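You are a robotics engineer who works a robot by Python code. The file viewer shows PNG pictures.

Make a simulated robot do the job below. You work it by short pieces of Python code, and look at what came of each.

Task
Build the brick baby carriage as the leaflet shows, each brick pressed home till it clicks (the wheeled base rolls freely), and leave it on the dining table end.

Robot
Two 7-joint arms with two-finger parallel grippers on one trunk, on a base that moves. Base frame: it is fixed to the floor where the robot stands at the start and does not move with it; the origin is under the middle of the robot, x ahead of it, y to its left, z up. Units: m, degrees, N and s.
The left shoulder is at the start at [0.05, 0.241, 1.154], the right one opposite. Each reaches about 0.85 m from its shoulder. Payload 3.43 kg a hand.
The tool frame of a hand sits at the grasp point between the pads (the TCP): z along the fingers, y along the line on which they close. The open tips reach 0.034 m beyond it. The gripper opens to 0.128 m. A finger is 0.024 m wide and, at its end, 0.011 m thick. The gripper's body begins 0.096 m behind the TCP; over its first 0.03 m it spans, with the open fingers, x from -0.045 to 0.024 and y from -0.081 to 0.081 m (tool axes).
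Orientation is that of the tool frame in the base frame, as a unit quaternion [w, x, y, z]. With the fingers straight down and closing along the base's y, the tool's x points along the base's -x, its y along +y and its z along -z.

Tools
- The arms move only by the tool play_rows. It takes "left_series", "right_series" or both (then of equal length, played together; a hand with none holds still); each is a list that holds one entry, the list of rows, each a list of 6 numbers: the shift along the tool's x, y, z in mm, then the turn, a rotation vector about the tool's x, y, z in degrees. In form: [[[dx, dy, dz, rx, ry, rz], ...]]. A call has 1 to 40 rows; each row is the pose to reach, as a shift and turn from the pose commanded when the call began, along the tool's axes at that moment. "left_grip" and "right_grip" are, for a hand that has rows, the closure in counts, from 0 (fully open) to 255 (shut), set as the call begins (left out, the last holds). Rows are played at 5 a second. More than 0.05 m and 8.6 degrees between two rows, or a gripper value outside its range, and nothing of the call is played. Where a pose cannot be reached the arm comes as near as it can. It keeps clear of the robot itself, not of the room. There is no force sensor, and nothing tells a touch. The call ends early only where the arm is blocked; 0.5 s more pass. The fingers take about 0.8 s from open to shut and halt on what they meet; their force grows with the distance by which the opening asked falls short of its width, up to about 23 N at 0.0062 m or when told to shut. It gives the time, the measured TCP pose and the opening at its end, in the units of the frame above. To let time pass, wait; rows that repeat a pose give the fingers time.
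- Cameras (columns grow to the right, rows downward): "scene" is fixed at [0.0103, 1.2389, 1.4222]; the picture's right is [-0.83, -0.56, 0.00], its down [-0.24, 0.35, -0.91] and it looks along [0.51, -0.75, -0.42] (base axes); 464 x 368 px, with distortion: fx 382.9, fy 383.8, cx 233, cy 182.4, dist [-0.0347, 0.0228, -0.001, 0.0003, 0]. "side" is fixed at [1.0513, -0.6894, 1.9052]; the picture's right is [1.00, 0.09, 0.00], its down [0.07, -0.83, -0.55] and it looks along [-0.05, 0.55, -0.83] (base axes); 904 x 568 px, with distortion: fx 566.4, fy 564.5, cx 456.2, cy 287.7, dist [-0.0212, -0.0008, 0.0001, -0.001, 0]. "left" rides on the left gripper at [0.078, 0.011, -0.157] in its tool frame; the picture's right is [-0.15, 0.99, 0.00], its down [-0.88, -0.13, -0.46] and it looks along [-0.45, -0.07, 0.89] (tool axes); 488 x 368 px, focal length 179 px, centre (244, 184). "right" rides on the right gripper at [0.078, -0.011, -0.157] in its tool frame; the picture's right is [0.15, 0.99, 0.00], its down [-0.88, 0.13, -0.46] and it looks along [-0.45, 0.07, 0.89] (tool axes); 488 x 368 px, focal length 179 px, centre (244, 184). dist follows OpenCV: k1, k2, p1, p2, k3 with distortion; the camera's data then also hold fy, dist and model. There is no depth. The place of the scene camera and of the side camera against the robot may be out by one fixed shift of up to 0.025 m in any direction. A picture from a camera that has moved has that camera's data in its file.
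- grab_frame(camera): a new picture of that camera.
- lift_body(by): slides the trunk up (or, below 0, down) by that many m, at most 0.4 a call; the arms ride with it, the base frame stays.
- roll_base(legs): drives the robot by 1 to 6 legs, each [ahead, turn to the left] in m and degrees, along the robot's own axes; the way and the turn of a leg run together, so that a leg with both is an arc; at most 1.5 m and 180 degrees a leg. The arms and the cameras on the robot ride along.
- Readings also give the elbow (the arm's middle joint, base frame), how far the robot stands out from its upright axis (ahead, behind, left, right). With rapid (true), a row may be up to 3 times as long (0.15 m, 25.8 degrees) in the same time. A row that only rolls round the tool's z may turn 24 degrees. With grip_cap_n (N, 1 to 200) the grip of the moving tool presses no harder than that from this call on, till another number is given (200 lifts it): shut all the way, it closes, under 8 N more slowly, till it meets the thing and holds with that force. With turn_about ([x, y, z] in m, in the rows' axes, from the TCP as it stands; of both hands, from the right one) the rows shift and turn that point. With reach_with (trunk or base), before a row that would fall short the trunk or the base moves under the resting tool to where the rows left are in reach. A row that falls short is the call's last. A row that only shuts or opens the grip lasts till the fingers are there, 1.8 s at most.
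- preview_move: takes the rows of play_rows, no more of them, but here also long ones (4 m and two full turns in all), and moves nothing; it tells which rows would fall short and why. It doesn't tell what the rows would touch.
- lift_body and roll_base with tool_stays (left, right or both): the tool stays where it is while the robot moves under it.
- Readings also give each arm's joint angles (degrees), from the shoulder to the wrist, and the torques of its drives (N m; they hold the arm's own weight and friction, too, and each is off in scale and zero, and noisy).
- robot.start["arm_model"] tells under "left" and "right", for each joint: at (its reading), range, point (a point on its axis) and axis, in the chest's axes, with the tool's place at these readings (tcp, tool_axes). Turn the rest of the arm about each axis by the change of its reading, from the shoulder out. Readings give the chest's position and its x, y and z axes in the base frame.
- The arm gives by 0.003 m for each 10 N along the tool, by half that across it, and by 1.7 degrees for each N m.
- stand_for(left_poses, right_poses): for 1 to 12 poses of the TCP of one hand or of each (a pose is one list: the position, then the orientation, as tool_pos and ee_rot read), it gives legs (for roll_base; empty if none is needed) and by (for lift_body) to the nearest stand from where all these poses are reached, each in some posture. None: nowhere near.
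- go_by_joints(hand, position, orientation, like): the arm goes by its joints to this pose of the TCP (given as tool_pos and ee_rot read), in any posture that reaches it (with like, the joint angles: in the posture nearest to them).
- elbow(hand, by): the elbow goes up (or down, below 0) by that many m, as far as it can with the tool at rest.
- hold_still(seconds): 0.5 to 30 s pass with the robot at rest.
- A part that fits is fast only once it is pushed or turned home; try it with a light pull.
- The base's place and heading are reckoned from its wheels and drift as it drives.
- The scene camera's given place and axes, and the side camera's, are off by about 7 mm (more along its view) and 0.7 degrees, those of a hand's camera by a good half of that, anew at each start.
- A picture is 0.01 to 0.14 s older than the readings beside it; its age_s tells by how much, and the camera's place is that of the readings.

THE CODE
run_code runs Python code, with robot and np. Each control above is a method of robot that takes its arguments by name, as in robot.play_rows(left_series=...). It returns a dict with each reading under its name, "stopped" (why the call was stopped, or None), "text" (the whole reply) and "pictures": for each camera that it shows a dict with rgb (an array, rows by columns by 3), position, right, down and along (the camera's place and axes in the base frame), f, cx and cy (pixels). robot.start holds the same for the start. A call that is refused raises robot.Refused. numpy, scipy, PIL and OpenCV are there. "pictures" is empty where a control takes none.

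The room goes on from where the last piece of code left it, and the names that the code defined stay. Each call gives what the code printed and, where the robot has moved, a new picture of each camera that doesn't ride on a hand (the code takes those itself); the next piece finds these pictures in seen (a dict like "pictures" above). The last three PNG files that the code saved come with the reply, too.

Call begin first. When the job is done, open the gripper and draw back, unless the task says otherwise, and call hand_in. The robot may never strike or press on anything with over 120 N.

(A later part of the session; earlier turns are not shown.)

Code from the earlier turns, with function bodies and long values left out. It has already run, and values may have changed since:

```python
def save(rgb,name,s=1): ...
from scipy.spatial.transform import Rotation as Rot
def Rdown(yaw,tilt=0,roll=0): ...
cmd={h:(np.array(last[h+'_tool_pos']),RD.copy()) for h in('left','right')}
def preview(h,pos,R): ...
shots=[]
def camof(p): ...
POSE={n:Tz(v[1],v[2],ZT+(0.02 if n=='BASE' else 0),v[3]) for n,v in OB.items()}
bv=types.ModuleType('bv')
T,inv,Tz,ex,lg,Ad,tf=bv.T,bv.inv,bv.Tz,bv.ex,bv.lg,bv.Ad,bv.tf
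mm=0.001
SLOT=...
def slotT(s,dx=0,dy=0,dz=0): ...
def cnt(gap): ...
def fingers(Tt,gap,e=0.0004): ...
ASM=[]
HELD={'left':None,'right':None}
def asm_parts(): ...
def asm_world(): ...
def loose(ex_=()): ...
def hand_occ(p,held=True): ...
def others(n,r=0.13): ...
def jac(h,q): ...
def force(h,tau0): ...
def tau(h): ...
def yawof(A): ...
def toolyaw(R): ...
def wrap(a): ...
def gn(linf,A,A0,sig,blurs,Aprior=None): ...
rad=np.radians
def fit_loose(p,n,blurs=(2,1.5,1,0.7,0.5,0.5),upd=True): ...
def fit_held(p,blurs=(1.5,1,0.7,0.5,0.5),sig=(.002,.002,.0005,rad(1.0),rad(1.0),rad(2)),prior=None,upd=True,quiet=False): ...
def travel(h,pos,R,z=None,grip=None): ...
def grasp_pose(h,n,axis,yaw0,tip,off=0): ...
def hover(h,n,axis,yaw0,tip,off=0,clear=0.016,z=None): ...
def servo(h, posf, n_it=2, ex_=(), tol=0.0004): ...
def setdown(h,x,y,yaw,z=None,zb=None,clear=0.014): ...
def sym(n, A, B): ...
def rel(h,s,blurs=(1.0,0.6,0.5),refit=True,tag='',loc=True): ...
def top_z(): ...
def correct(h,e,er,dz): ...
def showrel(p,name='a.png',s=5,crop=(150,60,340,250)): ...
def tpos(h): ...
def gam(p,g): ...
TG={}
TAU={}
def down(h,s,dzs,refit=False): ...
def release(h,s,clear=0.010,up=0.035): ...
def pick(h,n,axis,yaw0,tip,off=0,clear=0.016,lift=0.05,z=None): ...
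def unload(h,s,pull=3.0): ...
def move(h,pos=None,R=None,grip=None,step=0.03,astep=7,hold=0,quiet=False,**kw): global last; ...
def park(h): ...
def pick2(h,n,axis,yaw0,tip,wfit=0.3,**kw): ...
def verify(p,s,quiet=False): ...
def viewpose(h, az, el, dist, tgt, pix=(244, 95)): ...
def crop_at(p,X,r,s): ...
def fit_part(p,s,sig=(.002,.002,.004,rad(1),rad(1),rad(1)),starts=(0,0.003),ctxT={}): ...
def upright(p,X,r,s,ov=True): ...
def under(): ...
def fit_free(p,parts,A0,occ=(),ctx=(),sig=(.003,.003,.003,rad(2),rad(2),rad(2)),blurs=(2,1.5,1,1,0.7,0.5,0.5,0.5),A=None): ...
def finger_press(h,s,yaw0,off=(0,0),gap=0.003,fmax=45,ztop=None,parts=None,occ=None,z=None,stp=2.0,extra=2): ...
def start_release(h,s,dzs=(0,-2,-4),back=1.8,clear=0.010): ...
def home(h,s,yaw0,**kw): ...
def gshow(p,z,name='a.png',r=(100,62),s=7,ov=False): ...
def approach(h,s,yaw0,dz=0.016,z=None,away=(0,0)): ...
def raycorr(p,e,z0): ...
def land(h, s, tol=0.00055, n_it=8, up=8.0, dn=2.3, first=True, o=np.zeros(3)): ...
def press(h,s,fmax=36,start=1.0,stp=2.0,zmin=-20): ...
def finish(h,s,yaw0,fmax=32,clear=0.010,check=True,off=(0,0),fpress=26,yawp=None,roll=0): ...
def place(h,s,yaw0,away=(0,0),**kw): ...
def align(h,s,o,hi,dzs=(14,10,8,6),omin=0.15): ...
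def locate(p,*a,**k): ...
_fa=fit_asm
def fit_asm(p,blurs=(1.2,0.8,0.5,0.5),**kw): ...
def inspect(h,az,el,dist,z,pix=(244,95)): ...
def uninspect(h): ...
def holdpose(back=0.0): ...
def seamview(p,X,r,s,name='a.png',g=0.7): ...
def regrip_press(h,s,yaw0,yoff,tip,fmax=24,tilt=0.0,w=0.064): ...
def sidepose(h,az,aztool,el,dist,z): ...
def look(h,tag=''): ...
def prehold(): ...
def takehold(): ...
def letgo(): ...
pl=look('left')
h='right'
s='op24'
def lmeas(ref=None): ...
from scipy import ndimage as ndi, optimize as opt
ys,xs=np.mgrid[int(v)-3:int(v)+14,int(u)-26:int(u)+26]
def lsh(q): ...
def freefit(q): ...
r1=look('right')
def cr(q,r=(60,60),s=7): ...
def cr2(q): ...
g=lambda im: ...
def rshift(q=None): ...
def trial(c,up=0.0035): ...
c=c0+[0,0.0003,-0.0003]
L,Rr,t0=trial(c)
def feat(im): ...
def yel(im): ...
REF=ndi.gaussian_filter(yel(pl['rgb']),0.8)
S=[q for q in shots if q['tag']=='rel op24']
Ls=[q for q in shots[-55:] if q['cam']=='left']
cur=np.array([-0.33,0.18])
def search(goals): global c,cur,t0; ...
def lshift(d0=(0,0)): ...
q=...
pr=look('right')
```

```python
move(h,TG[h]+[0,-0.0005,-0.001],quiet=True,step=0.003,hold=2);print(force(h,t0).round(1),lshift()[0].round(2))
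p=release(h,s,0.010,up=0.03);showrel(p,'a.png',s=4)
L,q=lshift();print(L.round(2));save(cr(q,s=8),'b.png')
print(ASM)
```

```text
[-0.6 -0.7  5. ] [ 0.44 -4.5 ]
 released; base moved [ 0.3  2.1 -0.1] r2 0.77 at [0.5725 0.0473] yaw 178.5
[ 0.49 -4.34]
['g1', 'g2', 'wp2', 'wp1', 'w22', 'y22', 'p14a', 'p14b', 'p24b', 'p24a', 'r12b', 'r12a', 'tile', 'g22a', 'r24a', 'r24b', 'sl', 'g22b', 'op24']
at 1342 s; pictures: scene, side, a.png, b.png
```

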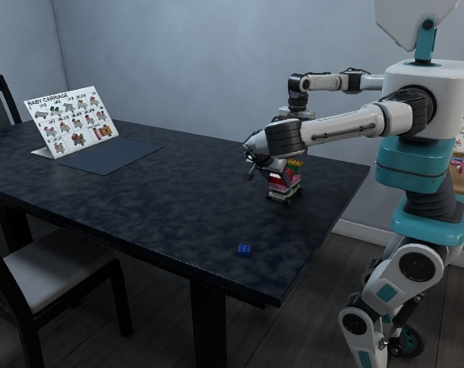

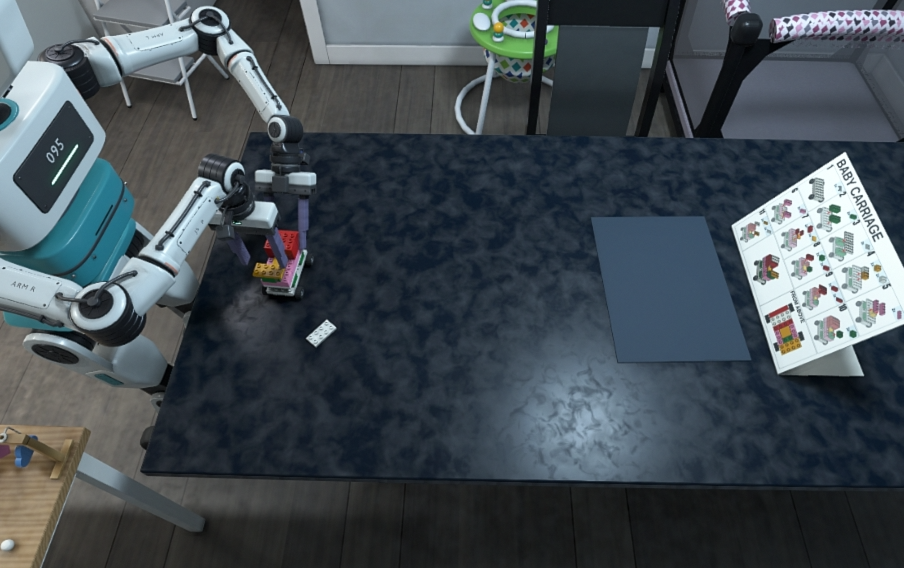

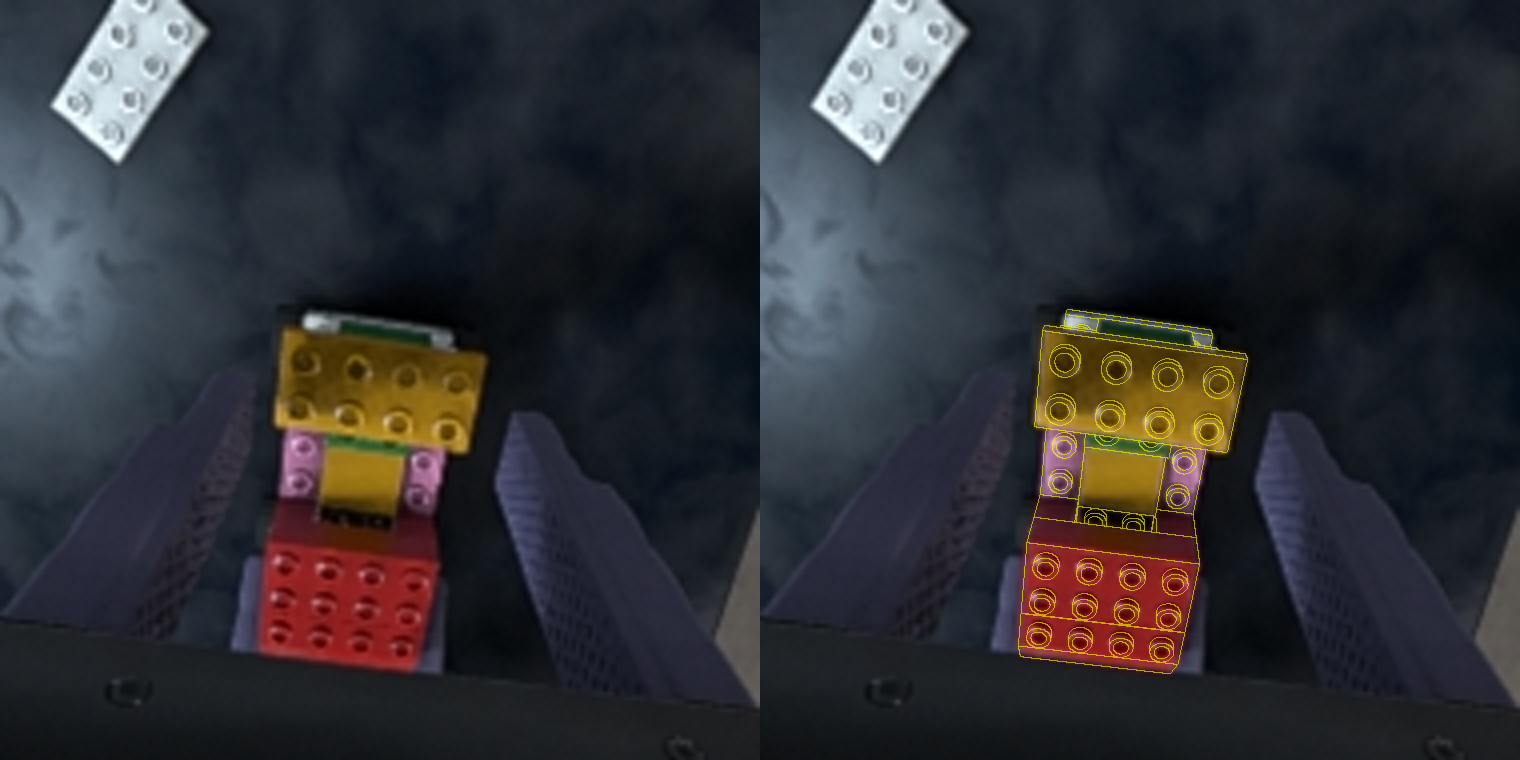

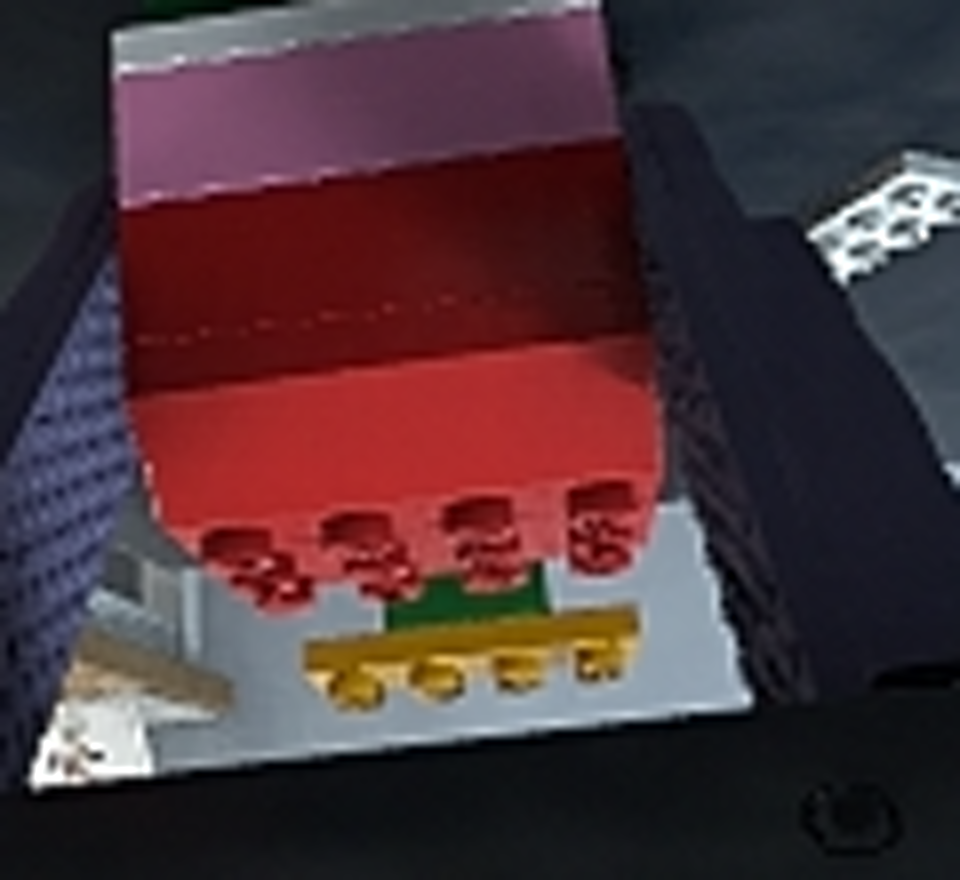

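```python
move('right',cmd['right'][0]+[0,0,0.015],quiet=True,step=0.008)
letgo();park('left')
travel('right',[0.62,-0.14,0.965],Rdown(30),z=0.965)
for tip in (0.001,0.03,0.16):
    pos,R=grasp_pose('right','WP24','y',-35,tip,0.0);print(pos,toolyaw(R));print(preview('right',pos,R))
```

```text
[ 0.68151591 -0.10059214  0.79591334] -35.61443269132294
every row is in reach
[ 0.68151591 -0.10059214  0.82491334] -35.61443269132294
every row is in reach
[ 0.68151591 -0.10059214  0.95491334] -35.61443269132294
every row is in reach
at 1354 s; pictures: scene, side
```

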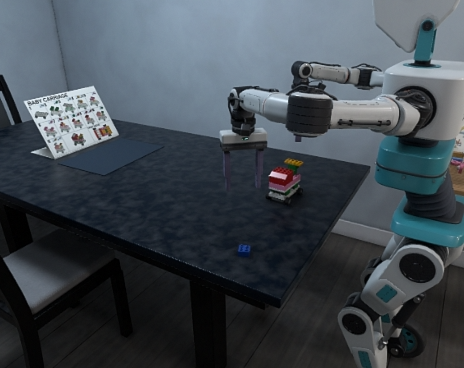

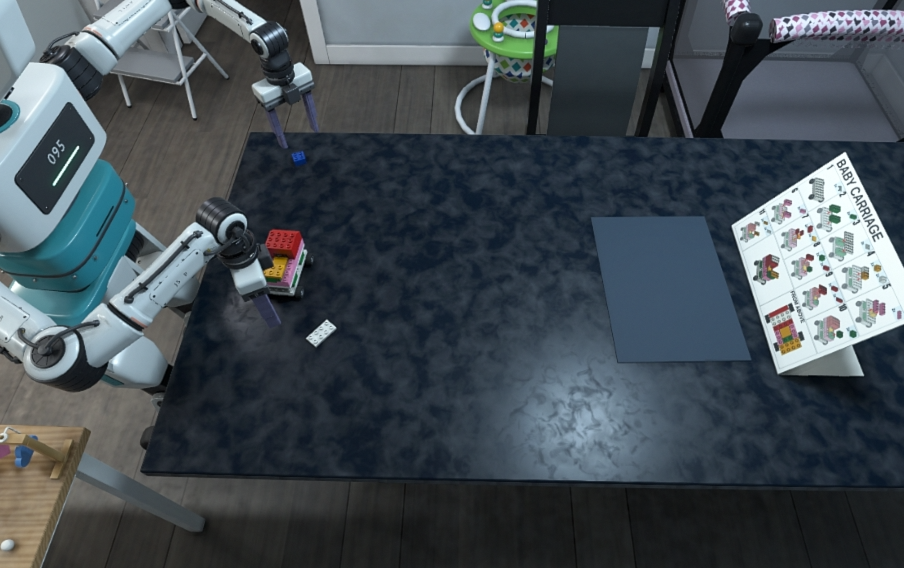

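```python
h='right'
p,L=pick2(h,'WP24','y',-35,0.001,off=0.0,wfit=0.75,z=0.955,lift=0.05)
print(L['r2'])
showrel(p,'a.png',s=4)
```

```text
fit WP24 shift [1.1 0.1] dyaw 0.3 r2 0.90 n 1326
 finger clearance 82.5 mm to BASE
 fit WP24 shift [ 0.6 -0.4] dyaw -0.1 r2 0.90 n 1486
 at grasp, off by [-0.6  0.9 -0. ]
 gap 62.9 expected in tool [ 1.1  1.  35.6]
 held WP24 in tool [ 0.5  1.1 35.9] change [ 0.65  0.18 -0.27] [ 0.09 -0.07 -0.15] r2 0.85 n 1536 sd [0.11 0.09 0.24] [0.27 0.26 0.14]
 use [ 0.65  0.98 35.8 ]
0.8503973530182184
at 1365 s; pictures: scene, side, a.png
```

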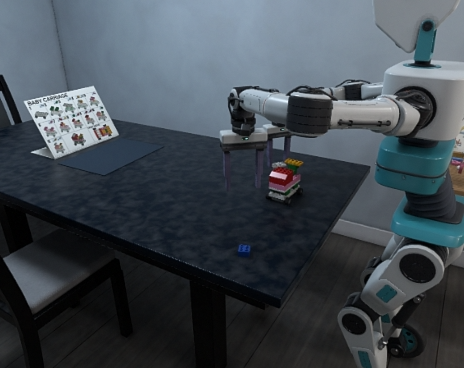

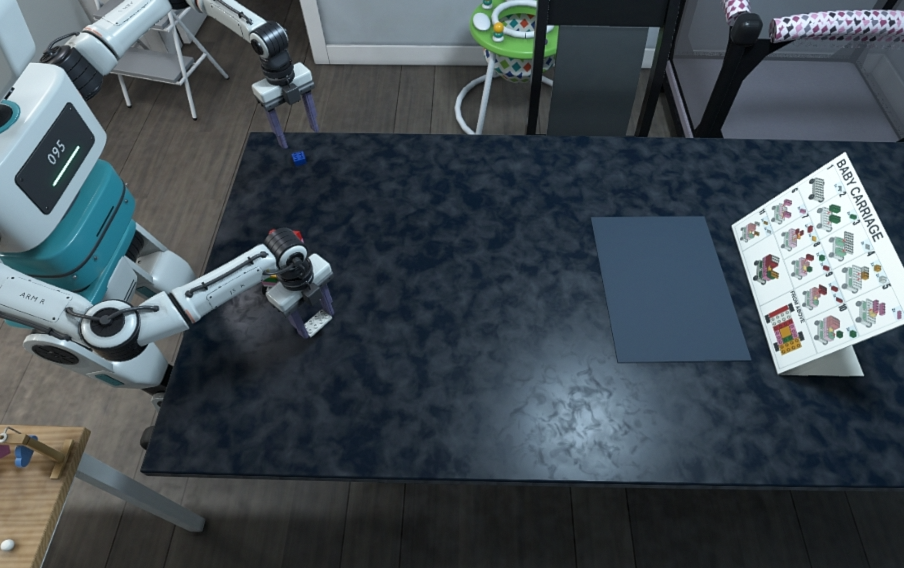

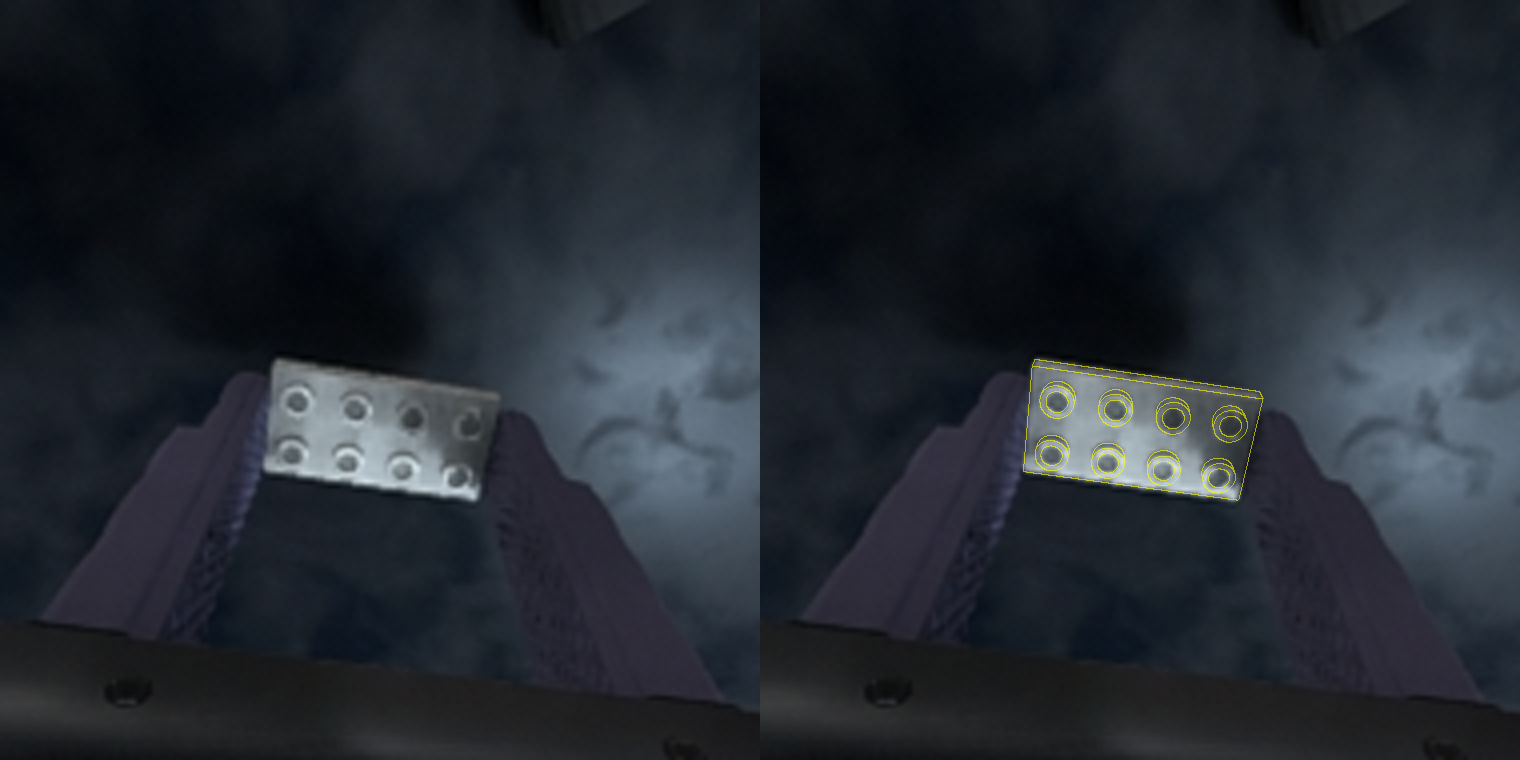

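```python
h='right';s='wp24'
travel(h,[0.64,-0.12,0.965],Rdown(45),z=0.965)
pos,R=holdpose(0.095);t=preview('left',pos+[0,0.03,0.01],R);print(t)
assert 'short' not in t
move('left',pos+[0,0.03,0.01],R,grip=cnt(0.11),quiet=True);move('left',pos,R,hold=2,quiet=True)
o,hi=approach(h,s,90,z=0.965)
p,e,er=align(h,s,o,hi)
showrel(p,'a.png',s=4)
pl=look('left');locate(pl);X=tf(POSE['BASE'],[0,-0.032,0.098])
a,b=crop_at(pl,X,(45,35),14);save(np.ascontiguousarray(a),'b.png')
```

```text
every row is in reach
a err [ 3.22 -1.35 30.42] rot [ 0.47 -0.35 -0.14] | base moved [-1.6  0.3  0. ] dz -0.3 [ 0.3 -0.2] r2 0.82 
a27.0 err [-1.1   0.3  26.62] rot [ 0.43 -0.38 -0.15] | base moved [-0.1  0.9  0.1] dz -0.9 [ 0.3 -0.2] r2 0.82 
a14.0 err [-0.62  0.44 13.55] rot [ 0.45 -0.36 -0.14] | base moved [ 0.  -1.1 -0.1] dz -0.9 [ 0.3 -0.2] r2 0.81 
a10.0 err [-0.64 -1.4   9.86] rot [ 0.39 -0.35 -0.15] | base moved [-0.6  1.5  0. ] dz -1.1 [ 0.3 -0.3] r2 0.82 
a 8.0 err [-0.33 -0.01  8.62] rot [ 0.4  -0.35 -0.15] | base moved [ 0.9 -0.3 -0. ] dz -1.7 [ 0.2 -0.2] r2 0.81 
a 6.0 err [-0.04 -0.31  6.05] rot [ 0.39 -0.38 -0.16] | base moved [-0.8  0.9  0. ] dz -1.4 [ 0.2 -0.2] r2 0.80
at 1380 s; pictures: scene, side, a.png, b.png
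```

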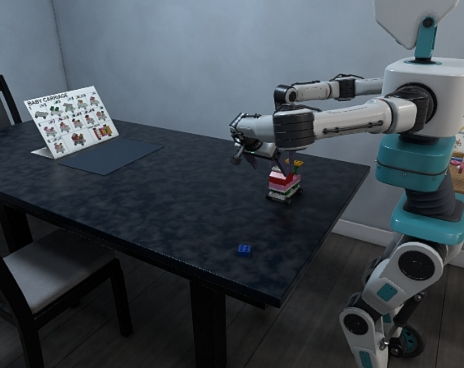

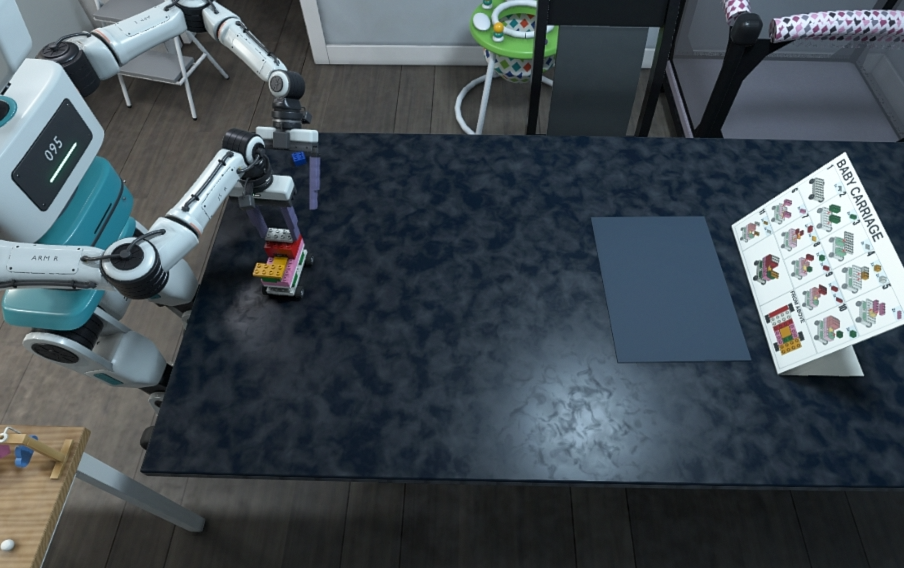

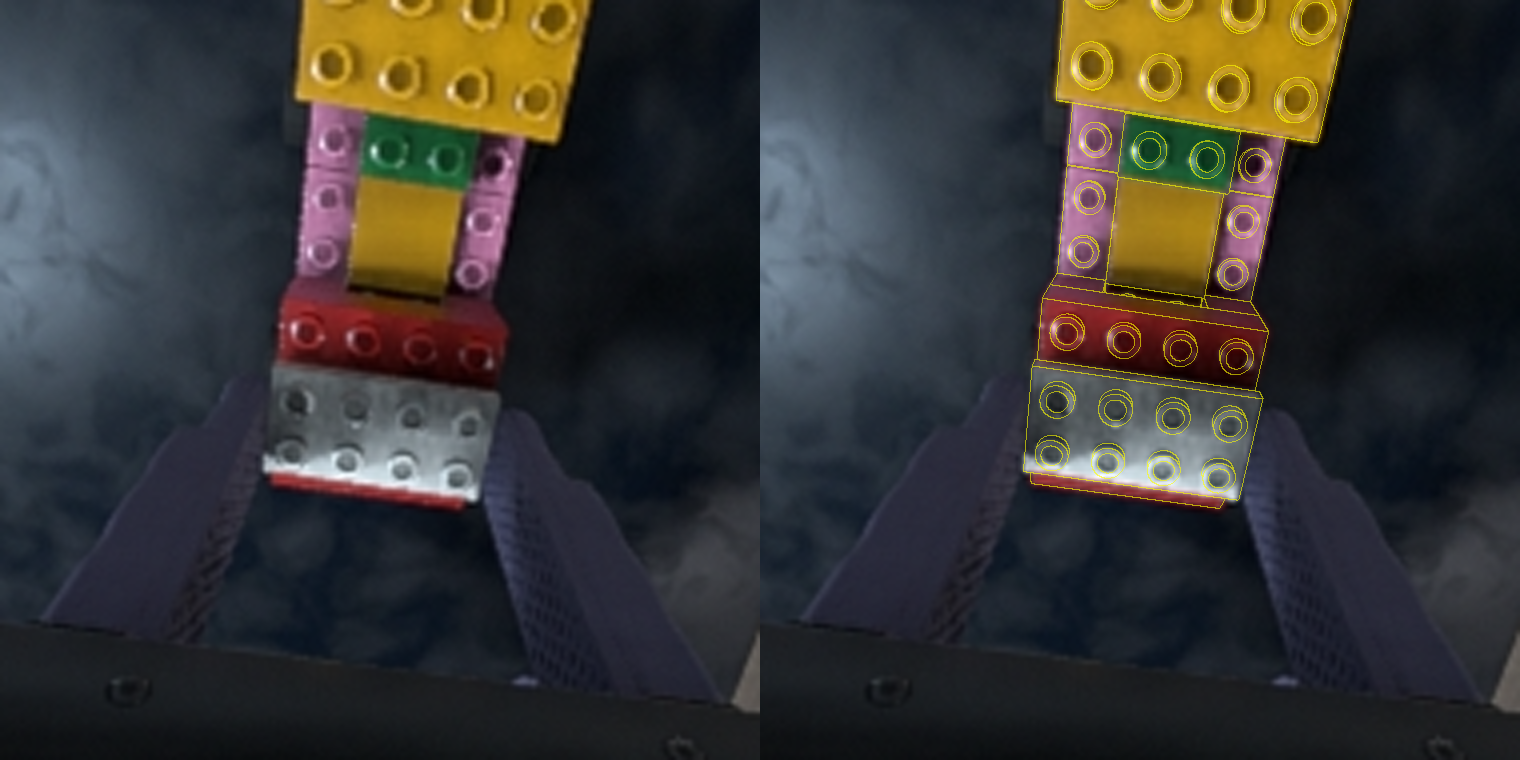

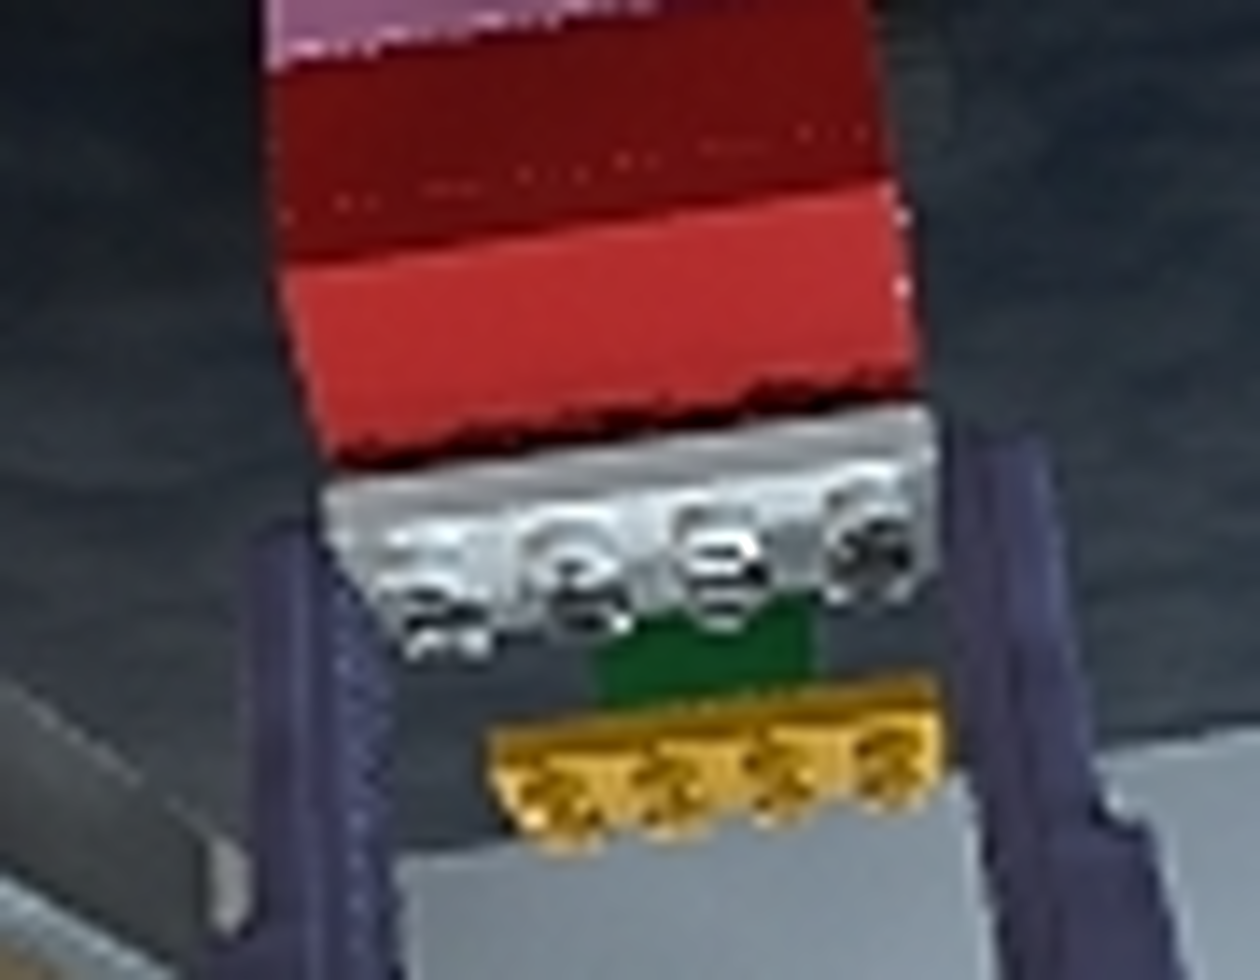

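```python
print(((TG['right']-cmd['right'][0])*1000).round(2))
p,e,ok=land('right','wp24',o=o,n_it=1)
print(ok)
showrel(p,'a.png',s=4)
q=look('left');q['T']=pl['T'];a,b=crop_at(q,X,(45,35),14);save(np.ascontiguousarray(a),'b.png')
```

```text
[ 0.01  0.09 -6.01]
land F [-0. -0.  5.] err [-0.82 -0.47  5.38] rot [ 0.35 -0.35 -0.13] | base moved [ 0.3 -0.6 -0.1] dz -0.7 [ 0.2 -0.2] r2 0.81 
    corrected [-0.89  0.16]
False
at 1382 s; pictures: scene, side, a.png, b.png
```

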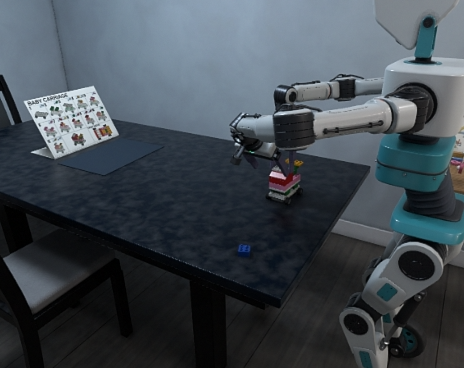

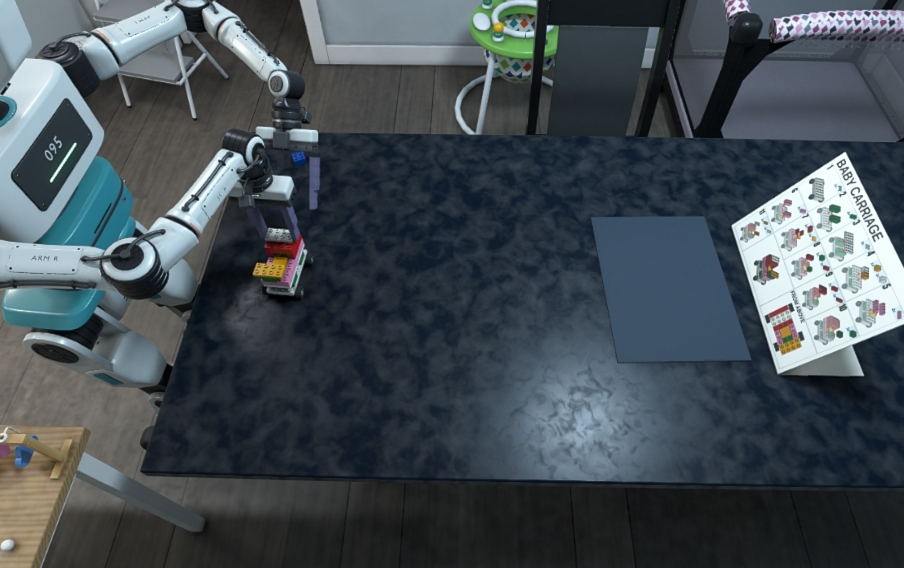

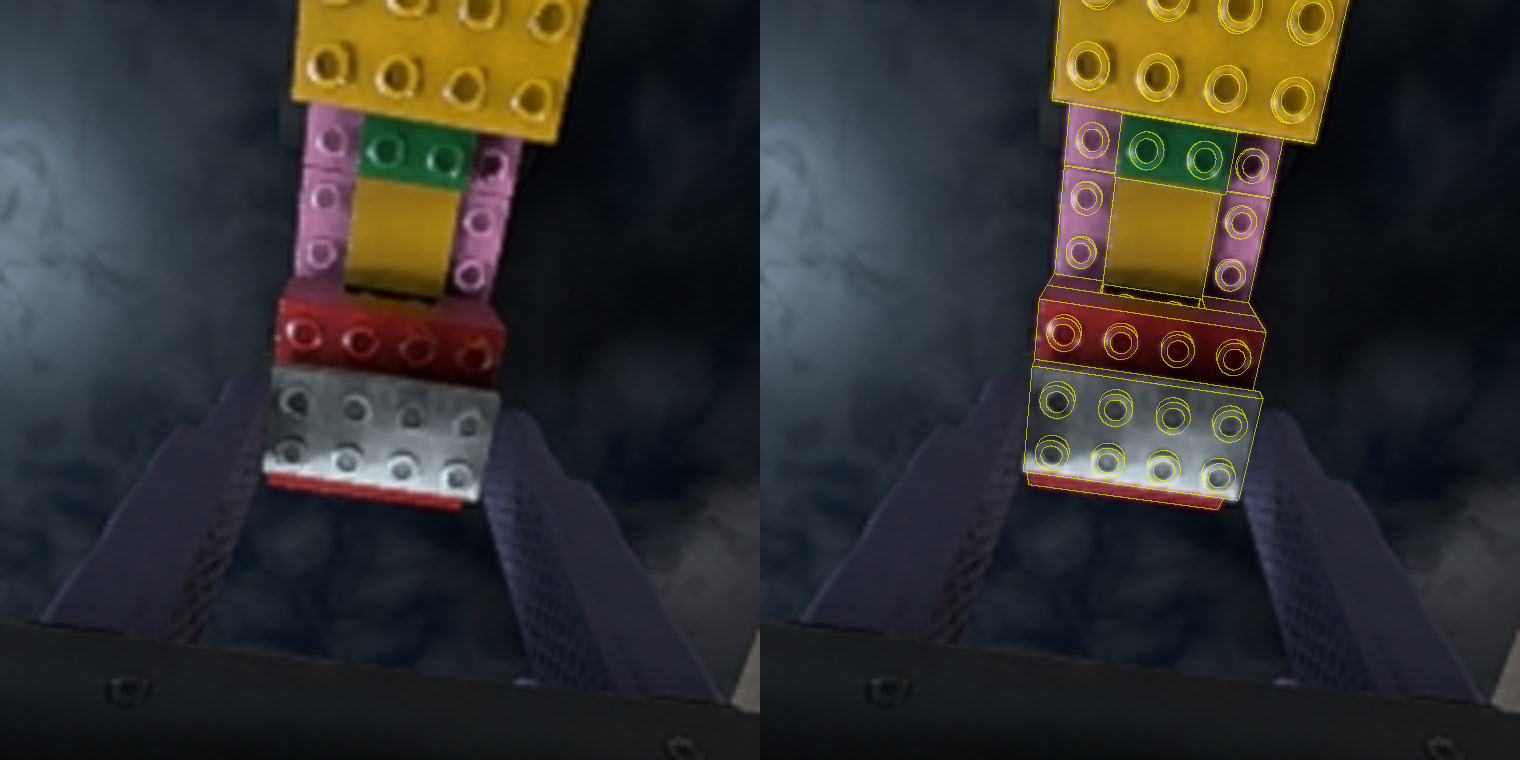

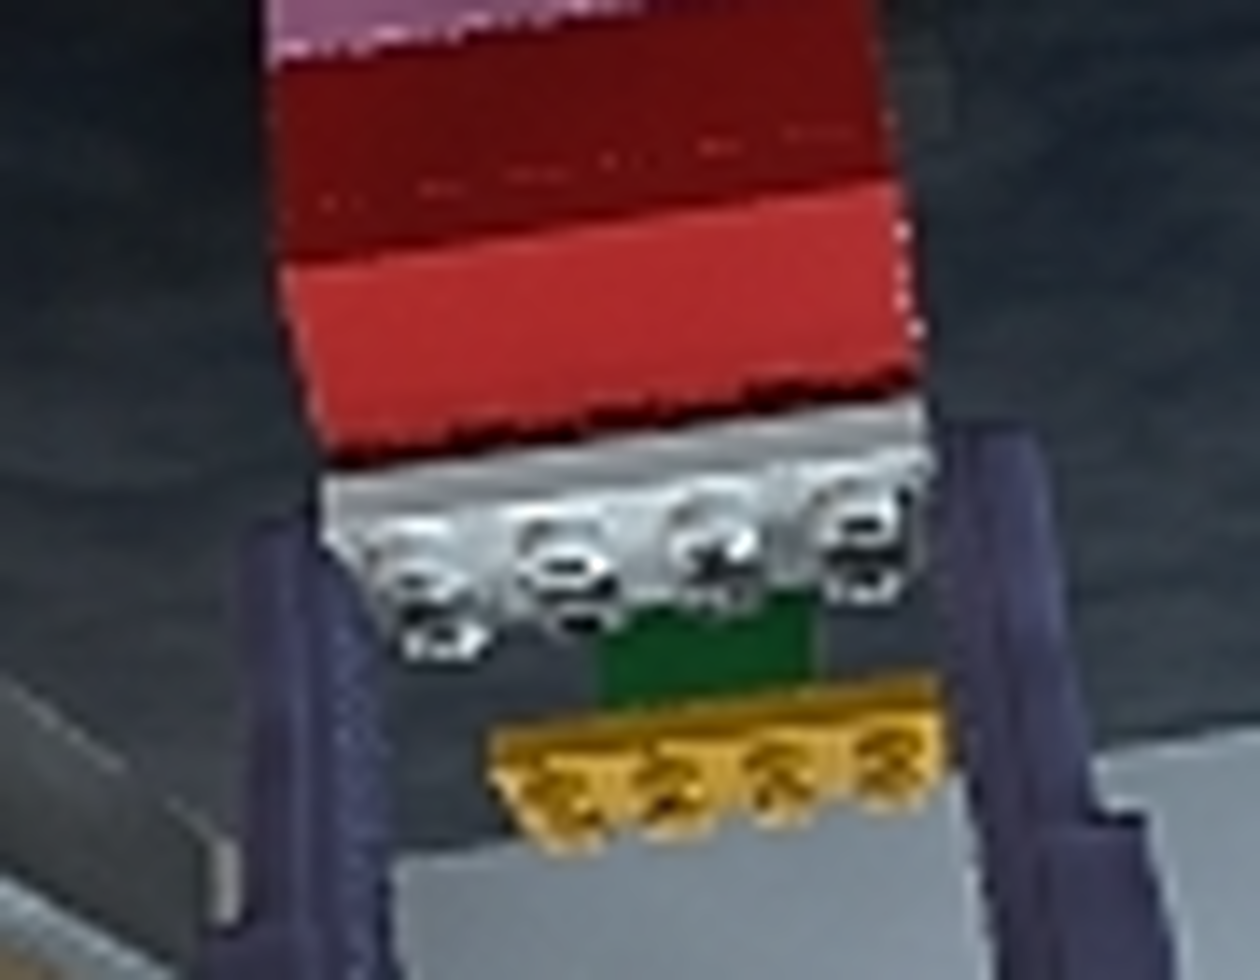

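```python
pl=q;r1=look('right');RR=feat(r1['rgb']);ry,rx=np.mgrid[100:148,220:280]
u,v=bv.cproj(camof(pl),X)[0];print(u,v)
def wht(im):
    im=im.astype(np.float64);m=im.min(2);return np.clip(m/np.percentile(m[int(v)-8:int(v)+10,int(u)-20:int(u)+20],90),0,1)
def red(im):
    im=im.astype(np.float64);return np.clip((im[...,0]-im[...,1])/(im.sum(2)+30),0,1)
REFW=ndi.gaussian_filter(wht(pl['rgb']),0.9);REFR=ndi.gaussian_filter(red(pl['rgb']),0.9)
yw,xw=np.mgrid[int(v)-12:int(v)+8,int(u)-27:int(u)+27];yr,xr=np.mgrid[int(v)-30:int(v)-11,int(u)-32:int(u)+27]
def lshift():
    q=look('left');out=[]
    for fn,REF_,yy,xx in((wht,REFW,yw,xw),(red,REFR,yr,xr)):
        cur=ndi.gaussian_filter(fn(q['rgb']),0.9)
        f=lambda d:(ndi.map_coordinates(cur,[yy+d[1],xx+d[0]],order=3)*d[2]-REF_[yy,xx]).ravel()
        d=min((opt.least_squares(f,[0,z_,1.]) for z_ in(0,-1.3,-2.6)),key=lambda r:r.cost).x;c_,s_=np.cos(rad(7.5)),np.sin(rad(7.5))
        out.append(np.array([d[0]*c_-d[1]*s_,d[0]*s_+d[1]*c_])*[1.5,1.62])
    return np.array([out[0][0]-out[1][0],out[0][1]]),q
def rshift(q=None):
    q=q or look('right');cur=feat(q['rgb'])
    f=lambda d:np.concatenate([(ndi.map_coordinates(cur[...,c],[ry+d[1],rx+d[0]],order=3)*d[2]-RR[ry,rx,c]).ravel() for c in range(3)])
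    d=opt.least_squares(f,[0,0,1.]).x
    cam=camof(r1);P=tf(POSE['BASE'],[0,0.010,0.0096+0.065]);J=np.array([(bv.cproj(cam,P-dd)[0]-bv.cproj(cam,P)[0]) for dd in np.eye(3)[:2]*mm]).T
    return np.linalg.solve(J,d[:2])
print(lshift()[0].round(2),rshift().round(2))
c0=cmd[h][0].copy();c=c0+[0,0,0.0003];cur=np.zeros(2)
search([(0.7,0.0)])
p,e,er=rel(h,s,refit=False)
```

```text
241.66106102808652 175.78909739646238
[ 0.02 -0.  ] [ 0.   -0.01]
cmd [0.7 0.  0.3] F [ 0.6 -0.7  4.8] left x,z [ 1.8  -0.29] right x,y [1.78 1.16]
 err [1.   0.67 5.49] rot [ 0.43 -0.36 -0.13] | base moved [ 0.2 -0.6  0. ] dz -0.8 [ 0.2 -0.2] r2 0.81
at 1384 s; pictures: scene, side
```

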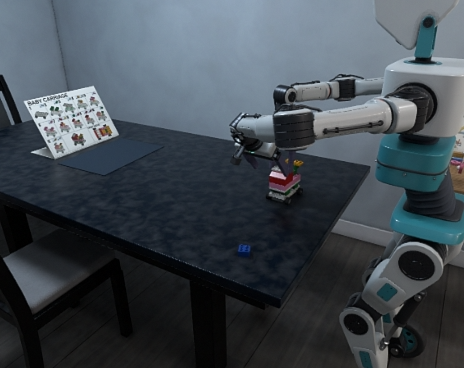

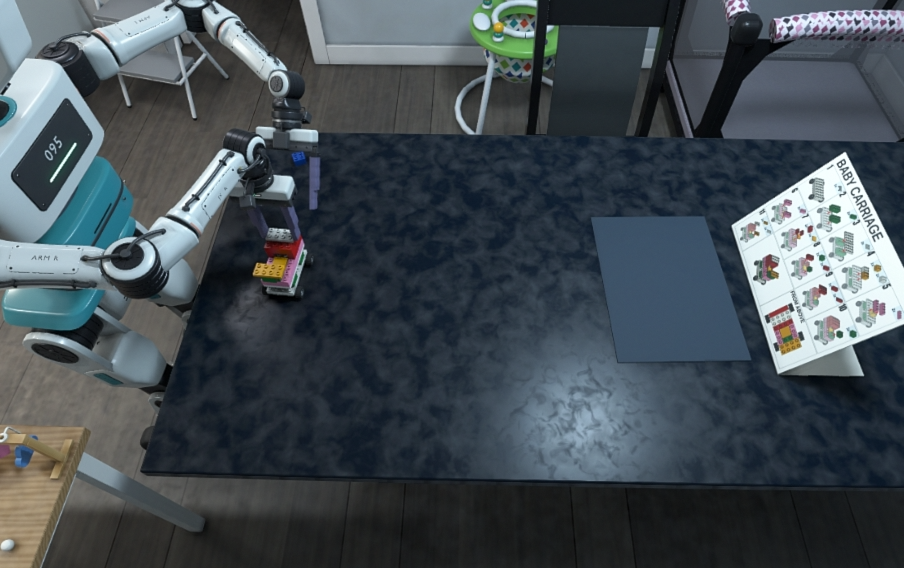

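```python
def search(goals,k=0.7):
    global c,cur,t0
    for g_ in goals:
        c=c+np.r_[(np.array(g_)-cur)*mm*k,0]
        L,Rr,t0=trial(c);cur=np.array([(L[0]+Rr[0])/2,Rr[1]]);p,e,er=rel(h,s,refit=False,tag='   height %.2f'%(L[1]+0.35*Rr[1]))
        if L[1]+0.35*Rr[1]<-0.55 and e[2]<0.005: print('engaged?');return True
    return False
search([(0.8,0.1),(0.8,0.1),(0.8,-0.3)])
```

```text
cmd [ 0.01 -0.74  0.3 ] F [ 0.2 -1.2  4.5] left x,z [0.88 0.41] right x,y [0.82 0.38]
   height 0.54 err [ 0.08 -0.06  5.47] rot [ 0.39 -0.37 -0.19] | base moved [-0.3 -0.8  0.1] dz -1.3 [ 0.3 -0.3] r2 0.80 
cmd [-0.03 -0.94  0.3 ] F [ 1.3 -0.6  4.8] left x,z [0.33 0.71] right x,y [0.38 0.03]
   height 0.72 err [-0.41 -0.42  5.43] rot [ 0.35 -0.39 -0.17] | base moved [-0.3 -0.3 -0. ] dz -0.8 [ 0.2 -0.2] r2 0.81 
cmd [ 0.28 -1.17  0.3 ] F [-0.1 -0.8  5. ] left x,z [1.19 0.29] right x,y [1.22 0.79]
   height 0.56 err [0.46 0.35 5.42] rot [ 0.4  -0.39 -0.2 ] | base moved [ 0.2  1.1 -0. ] dz -1.6 [ 0.2 -0.3] r2 0.81
at 1393 s; pictures: scene, side
```

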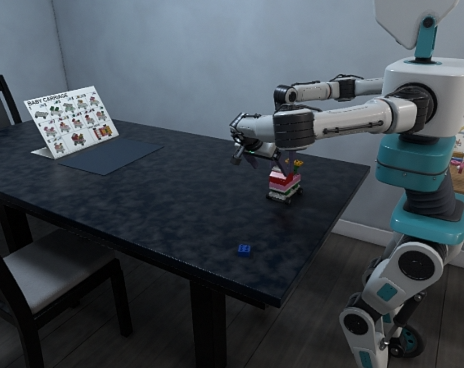

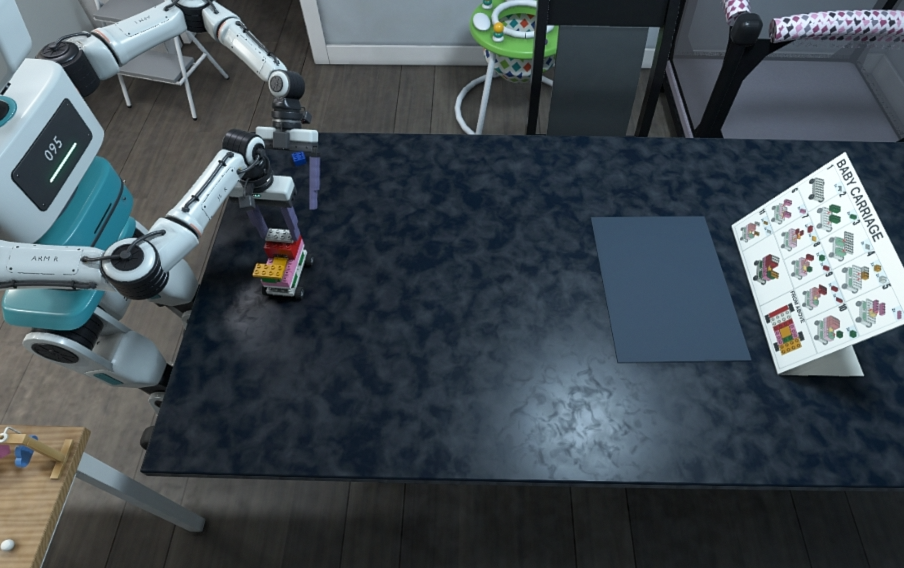

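```python
Bsave=POSE['BASE'].copy();Hsave=HELD['right']
S=[q for q in shots if q['tag']=='rel wp24'][-5:]
for q0 in S:
    q=dict(q0);q['T']=q0['T'].copy();POSE['BASE']=Bsave.copy();HELD['right']=Hsave
    fit_asm(q)
    Lh=fit_held(q,(0.6,0.5,0.5),sig=(.001,.001,.001,rad(.3),rad(.3),rad(.5)),prior=Hsave[1],quiet=True)
    parts=[(SLOT[t][0],slotT(t)) for t in('r24b','sl')];ctx=[(SLOT[t][0],POSE['BASE']@slotT(t)) for t in ASM if t not in('r24b','sl')]
    L=_fa(q,(0.8,0.6,0.5,0.5),parts=parts,ctx=ctx,sig=(.004,.004,.002,rad(.1),rad(.1),rad(2)))
    A=q['T']@HELD['right'][1];B=sym('WP24',A,POSE['BASE']@slotT('wp24'));e_=A[:3,3]-B[:3,3]
    er_=Rot.from_matrix(A[:3,:3]@B[:3,:3].T).as_rotvec(degrees=True)
    print((e_*1000).round(2),(raycorr(q,e_,0.00405)*1000).round(2),er_.round(2),'r2 %.2f'%L['r2'],(HELD['right'][1][:3,3]*1000).round(2),'%.2f'%Lh['r2'])
POSE['BASE']=Bsave.copy();HELD['right']=Hsave
```

```text
[-0.86  0.54  3.86] [-0.85  0.47  4.05] [ 0.74 -0.38 -0.48] r2 0.68 [ 0.64  0.94 35.05] 0.80
[1.02 1.84 2.69] [1.08 1.29 4.05] [ 0.88 -0.37 -0.75] r2 0.56 [ 0.76  0.85 34.61] 0.81
[0.27 0.59 4.45] [0.25 0.75 4.05] [ 0.79 -0.33 -0.5 ] r2 0.69 [ 0.76  0.86 34.73] 0.80
[-0.13 -0.01  5.01] [-0.17  0.37  4.05] [ 0.64 -0.36 -0.24] r2 0.77 [ 0.72  0.89 34.89] 0.80
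[0.6  1.27 3.57] [0.62 1.08 4.05] [ 0.85 -0.38 -0.57] r2 0.68 [ 0.62  0.91 34.85] 0.80
at 1393 s; pictures: none, as the robot has not moved
```

```python
def search(goals,k=0.8):
    global c,cur,t0,p,e
    for g_ in goals:
        c=c+np.r_[(np.array(g_)-cur)*mm*k,0]
        L,Rr,t0=trial(c);cur=np.array([(L[0]+Rr[0])/2,Rr[1]]);p,e,er=rel(h,s,refit=False,tag='   ')
        if e[2]<0.0050: print('engaged?');return True
    return False
search([(0.45,-0.45),(0.45,-0.5),(0.45,-0.8)])
```

```text
cmd [-0.32 -2.16  0.3 ] F [ 0.6 -0.1  3.4] left x,z [ 0.28 -0.06] right x,y [ 1.14 -0.57]
    err [-0.18 -1.02  4.59] rot [ 0.38 -0.44  0.38] | base moved [-0.3  0.5 -0.5] dz -1.1 [ 0.2 -0.3] r2 0.80 
engaged?
at 1396 s; pictures: scene, side
```

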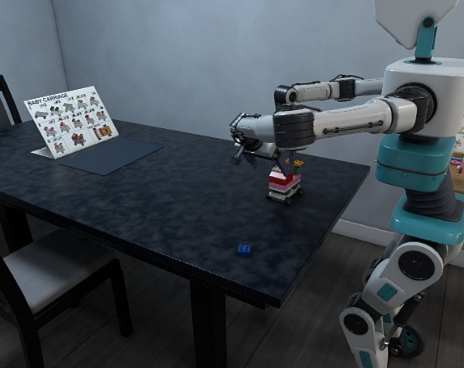

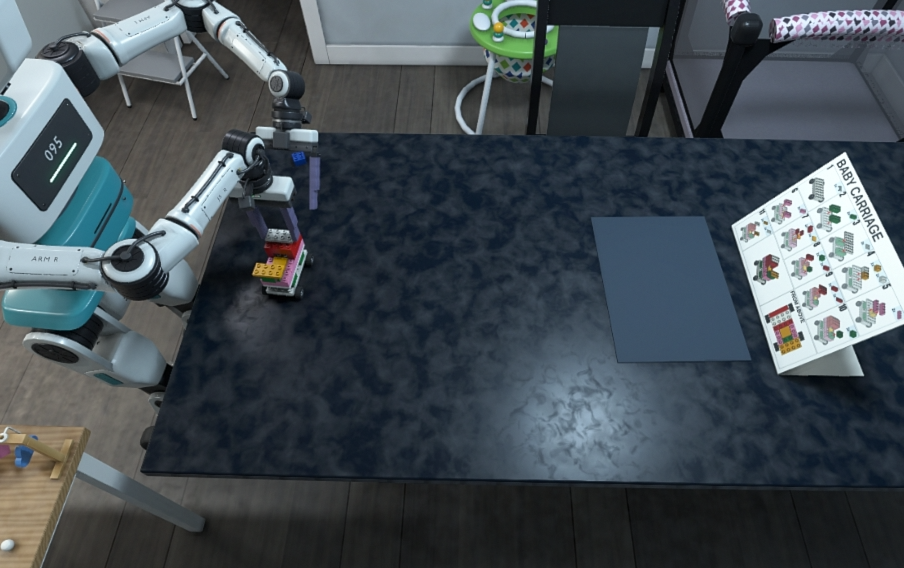

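```python
TG[h]=c-[0,0,0.0026];TAU[h]=t0
for dz in np.arange(1,-12,-1.5):
    r=move(h,TG[h]+[0,0,dz*mm],quiet=True,hold=2,step=0.002);F=force(h,t0);L,q=lshift()
    p,e,er=rel(h,s,refit=False,tag='%.1f F %s left %s'%(dz,F.round(1),L.round(2)))
    if F[2]>21 or r['stopped']: break
q['T']=pl['T'];a,b=crop_at(q,X,(45,35),14);save(np.ascontiguousarray(a),'b.png')
```

```text
1.0 F [ 0.3 -0.3  7.2] left [ 0.3  -0.64] err [-0.18 -1.03  4.37] rot [ 0.43 -0.46  0.39] | base moved [-0.   0.3 -0. ] dz -1.1 [ 0.2 -0.3] r2 0.81 
-0.5 F [ 0.2 -0.6  9.5] left [ 0.46 -1.11] err [-0.19 -1.05  4.25] rot [ 0.49 -0.48  0.39] | base moved [-0.9  0.1 -0. ] dz -1.2 [ 0.2 -0.3] r2 0.81 
-2.0 F [-0.1 -0.6 13.5] left [ 0.42 -1.56] err [-0.16 -1.02  4.17] rot [ 0.53 -0.46  0.4 ] | base moved [0.1 0.5 0. ] dz -1.2 [ 0.2 -0.2] r2 0.81 
-3.5 F [ 0.8 -1.1 16.8] left [ 0.57 -1.38] err [-0.17 -1.04  4.14] rot [ 0.6  -0.64  0.38] | base moved [ 0.6 -0.1  0. ] dz -0.4 [ 0.2 -0.2] r2 0.81 
-5.0 F [ 1.  -0.7 19.1] left [ 0.44 -1.53] err [-0.16 -1.02  4.12] rot [ 0.6  -0.63  0.38] | base moved [0.  0.1 0. ] dz -0.5 [ 0.2 -0.2] r2 0.81 
-6.5 F [ 0.2 -0.6 23.2] left [ 0.42 -1.81] err [-0.14 -1.04  3.86] rot [ 0.69 -0.59  0.41] | base moved [-0.6 -0.4 -0. ] dz -0.6 [ 0.2 -0.3] r2 0.81
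at 1400 s; pictures: scene, side, b.png
```

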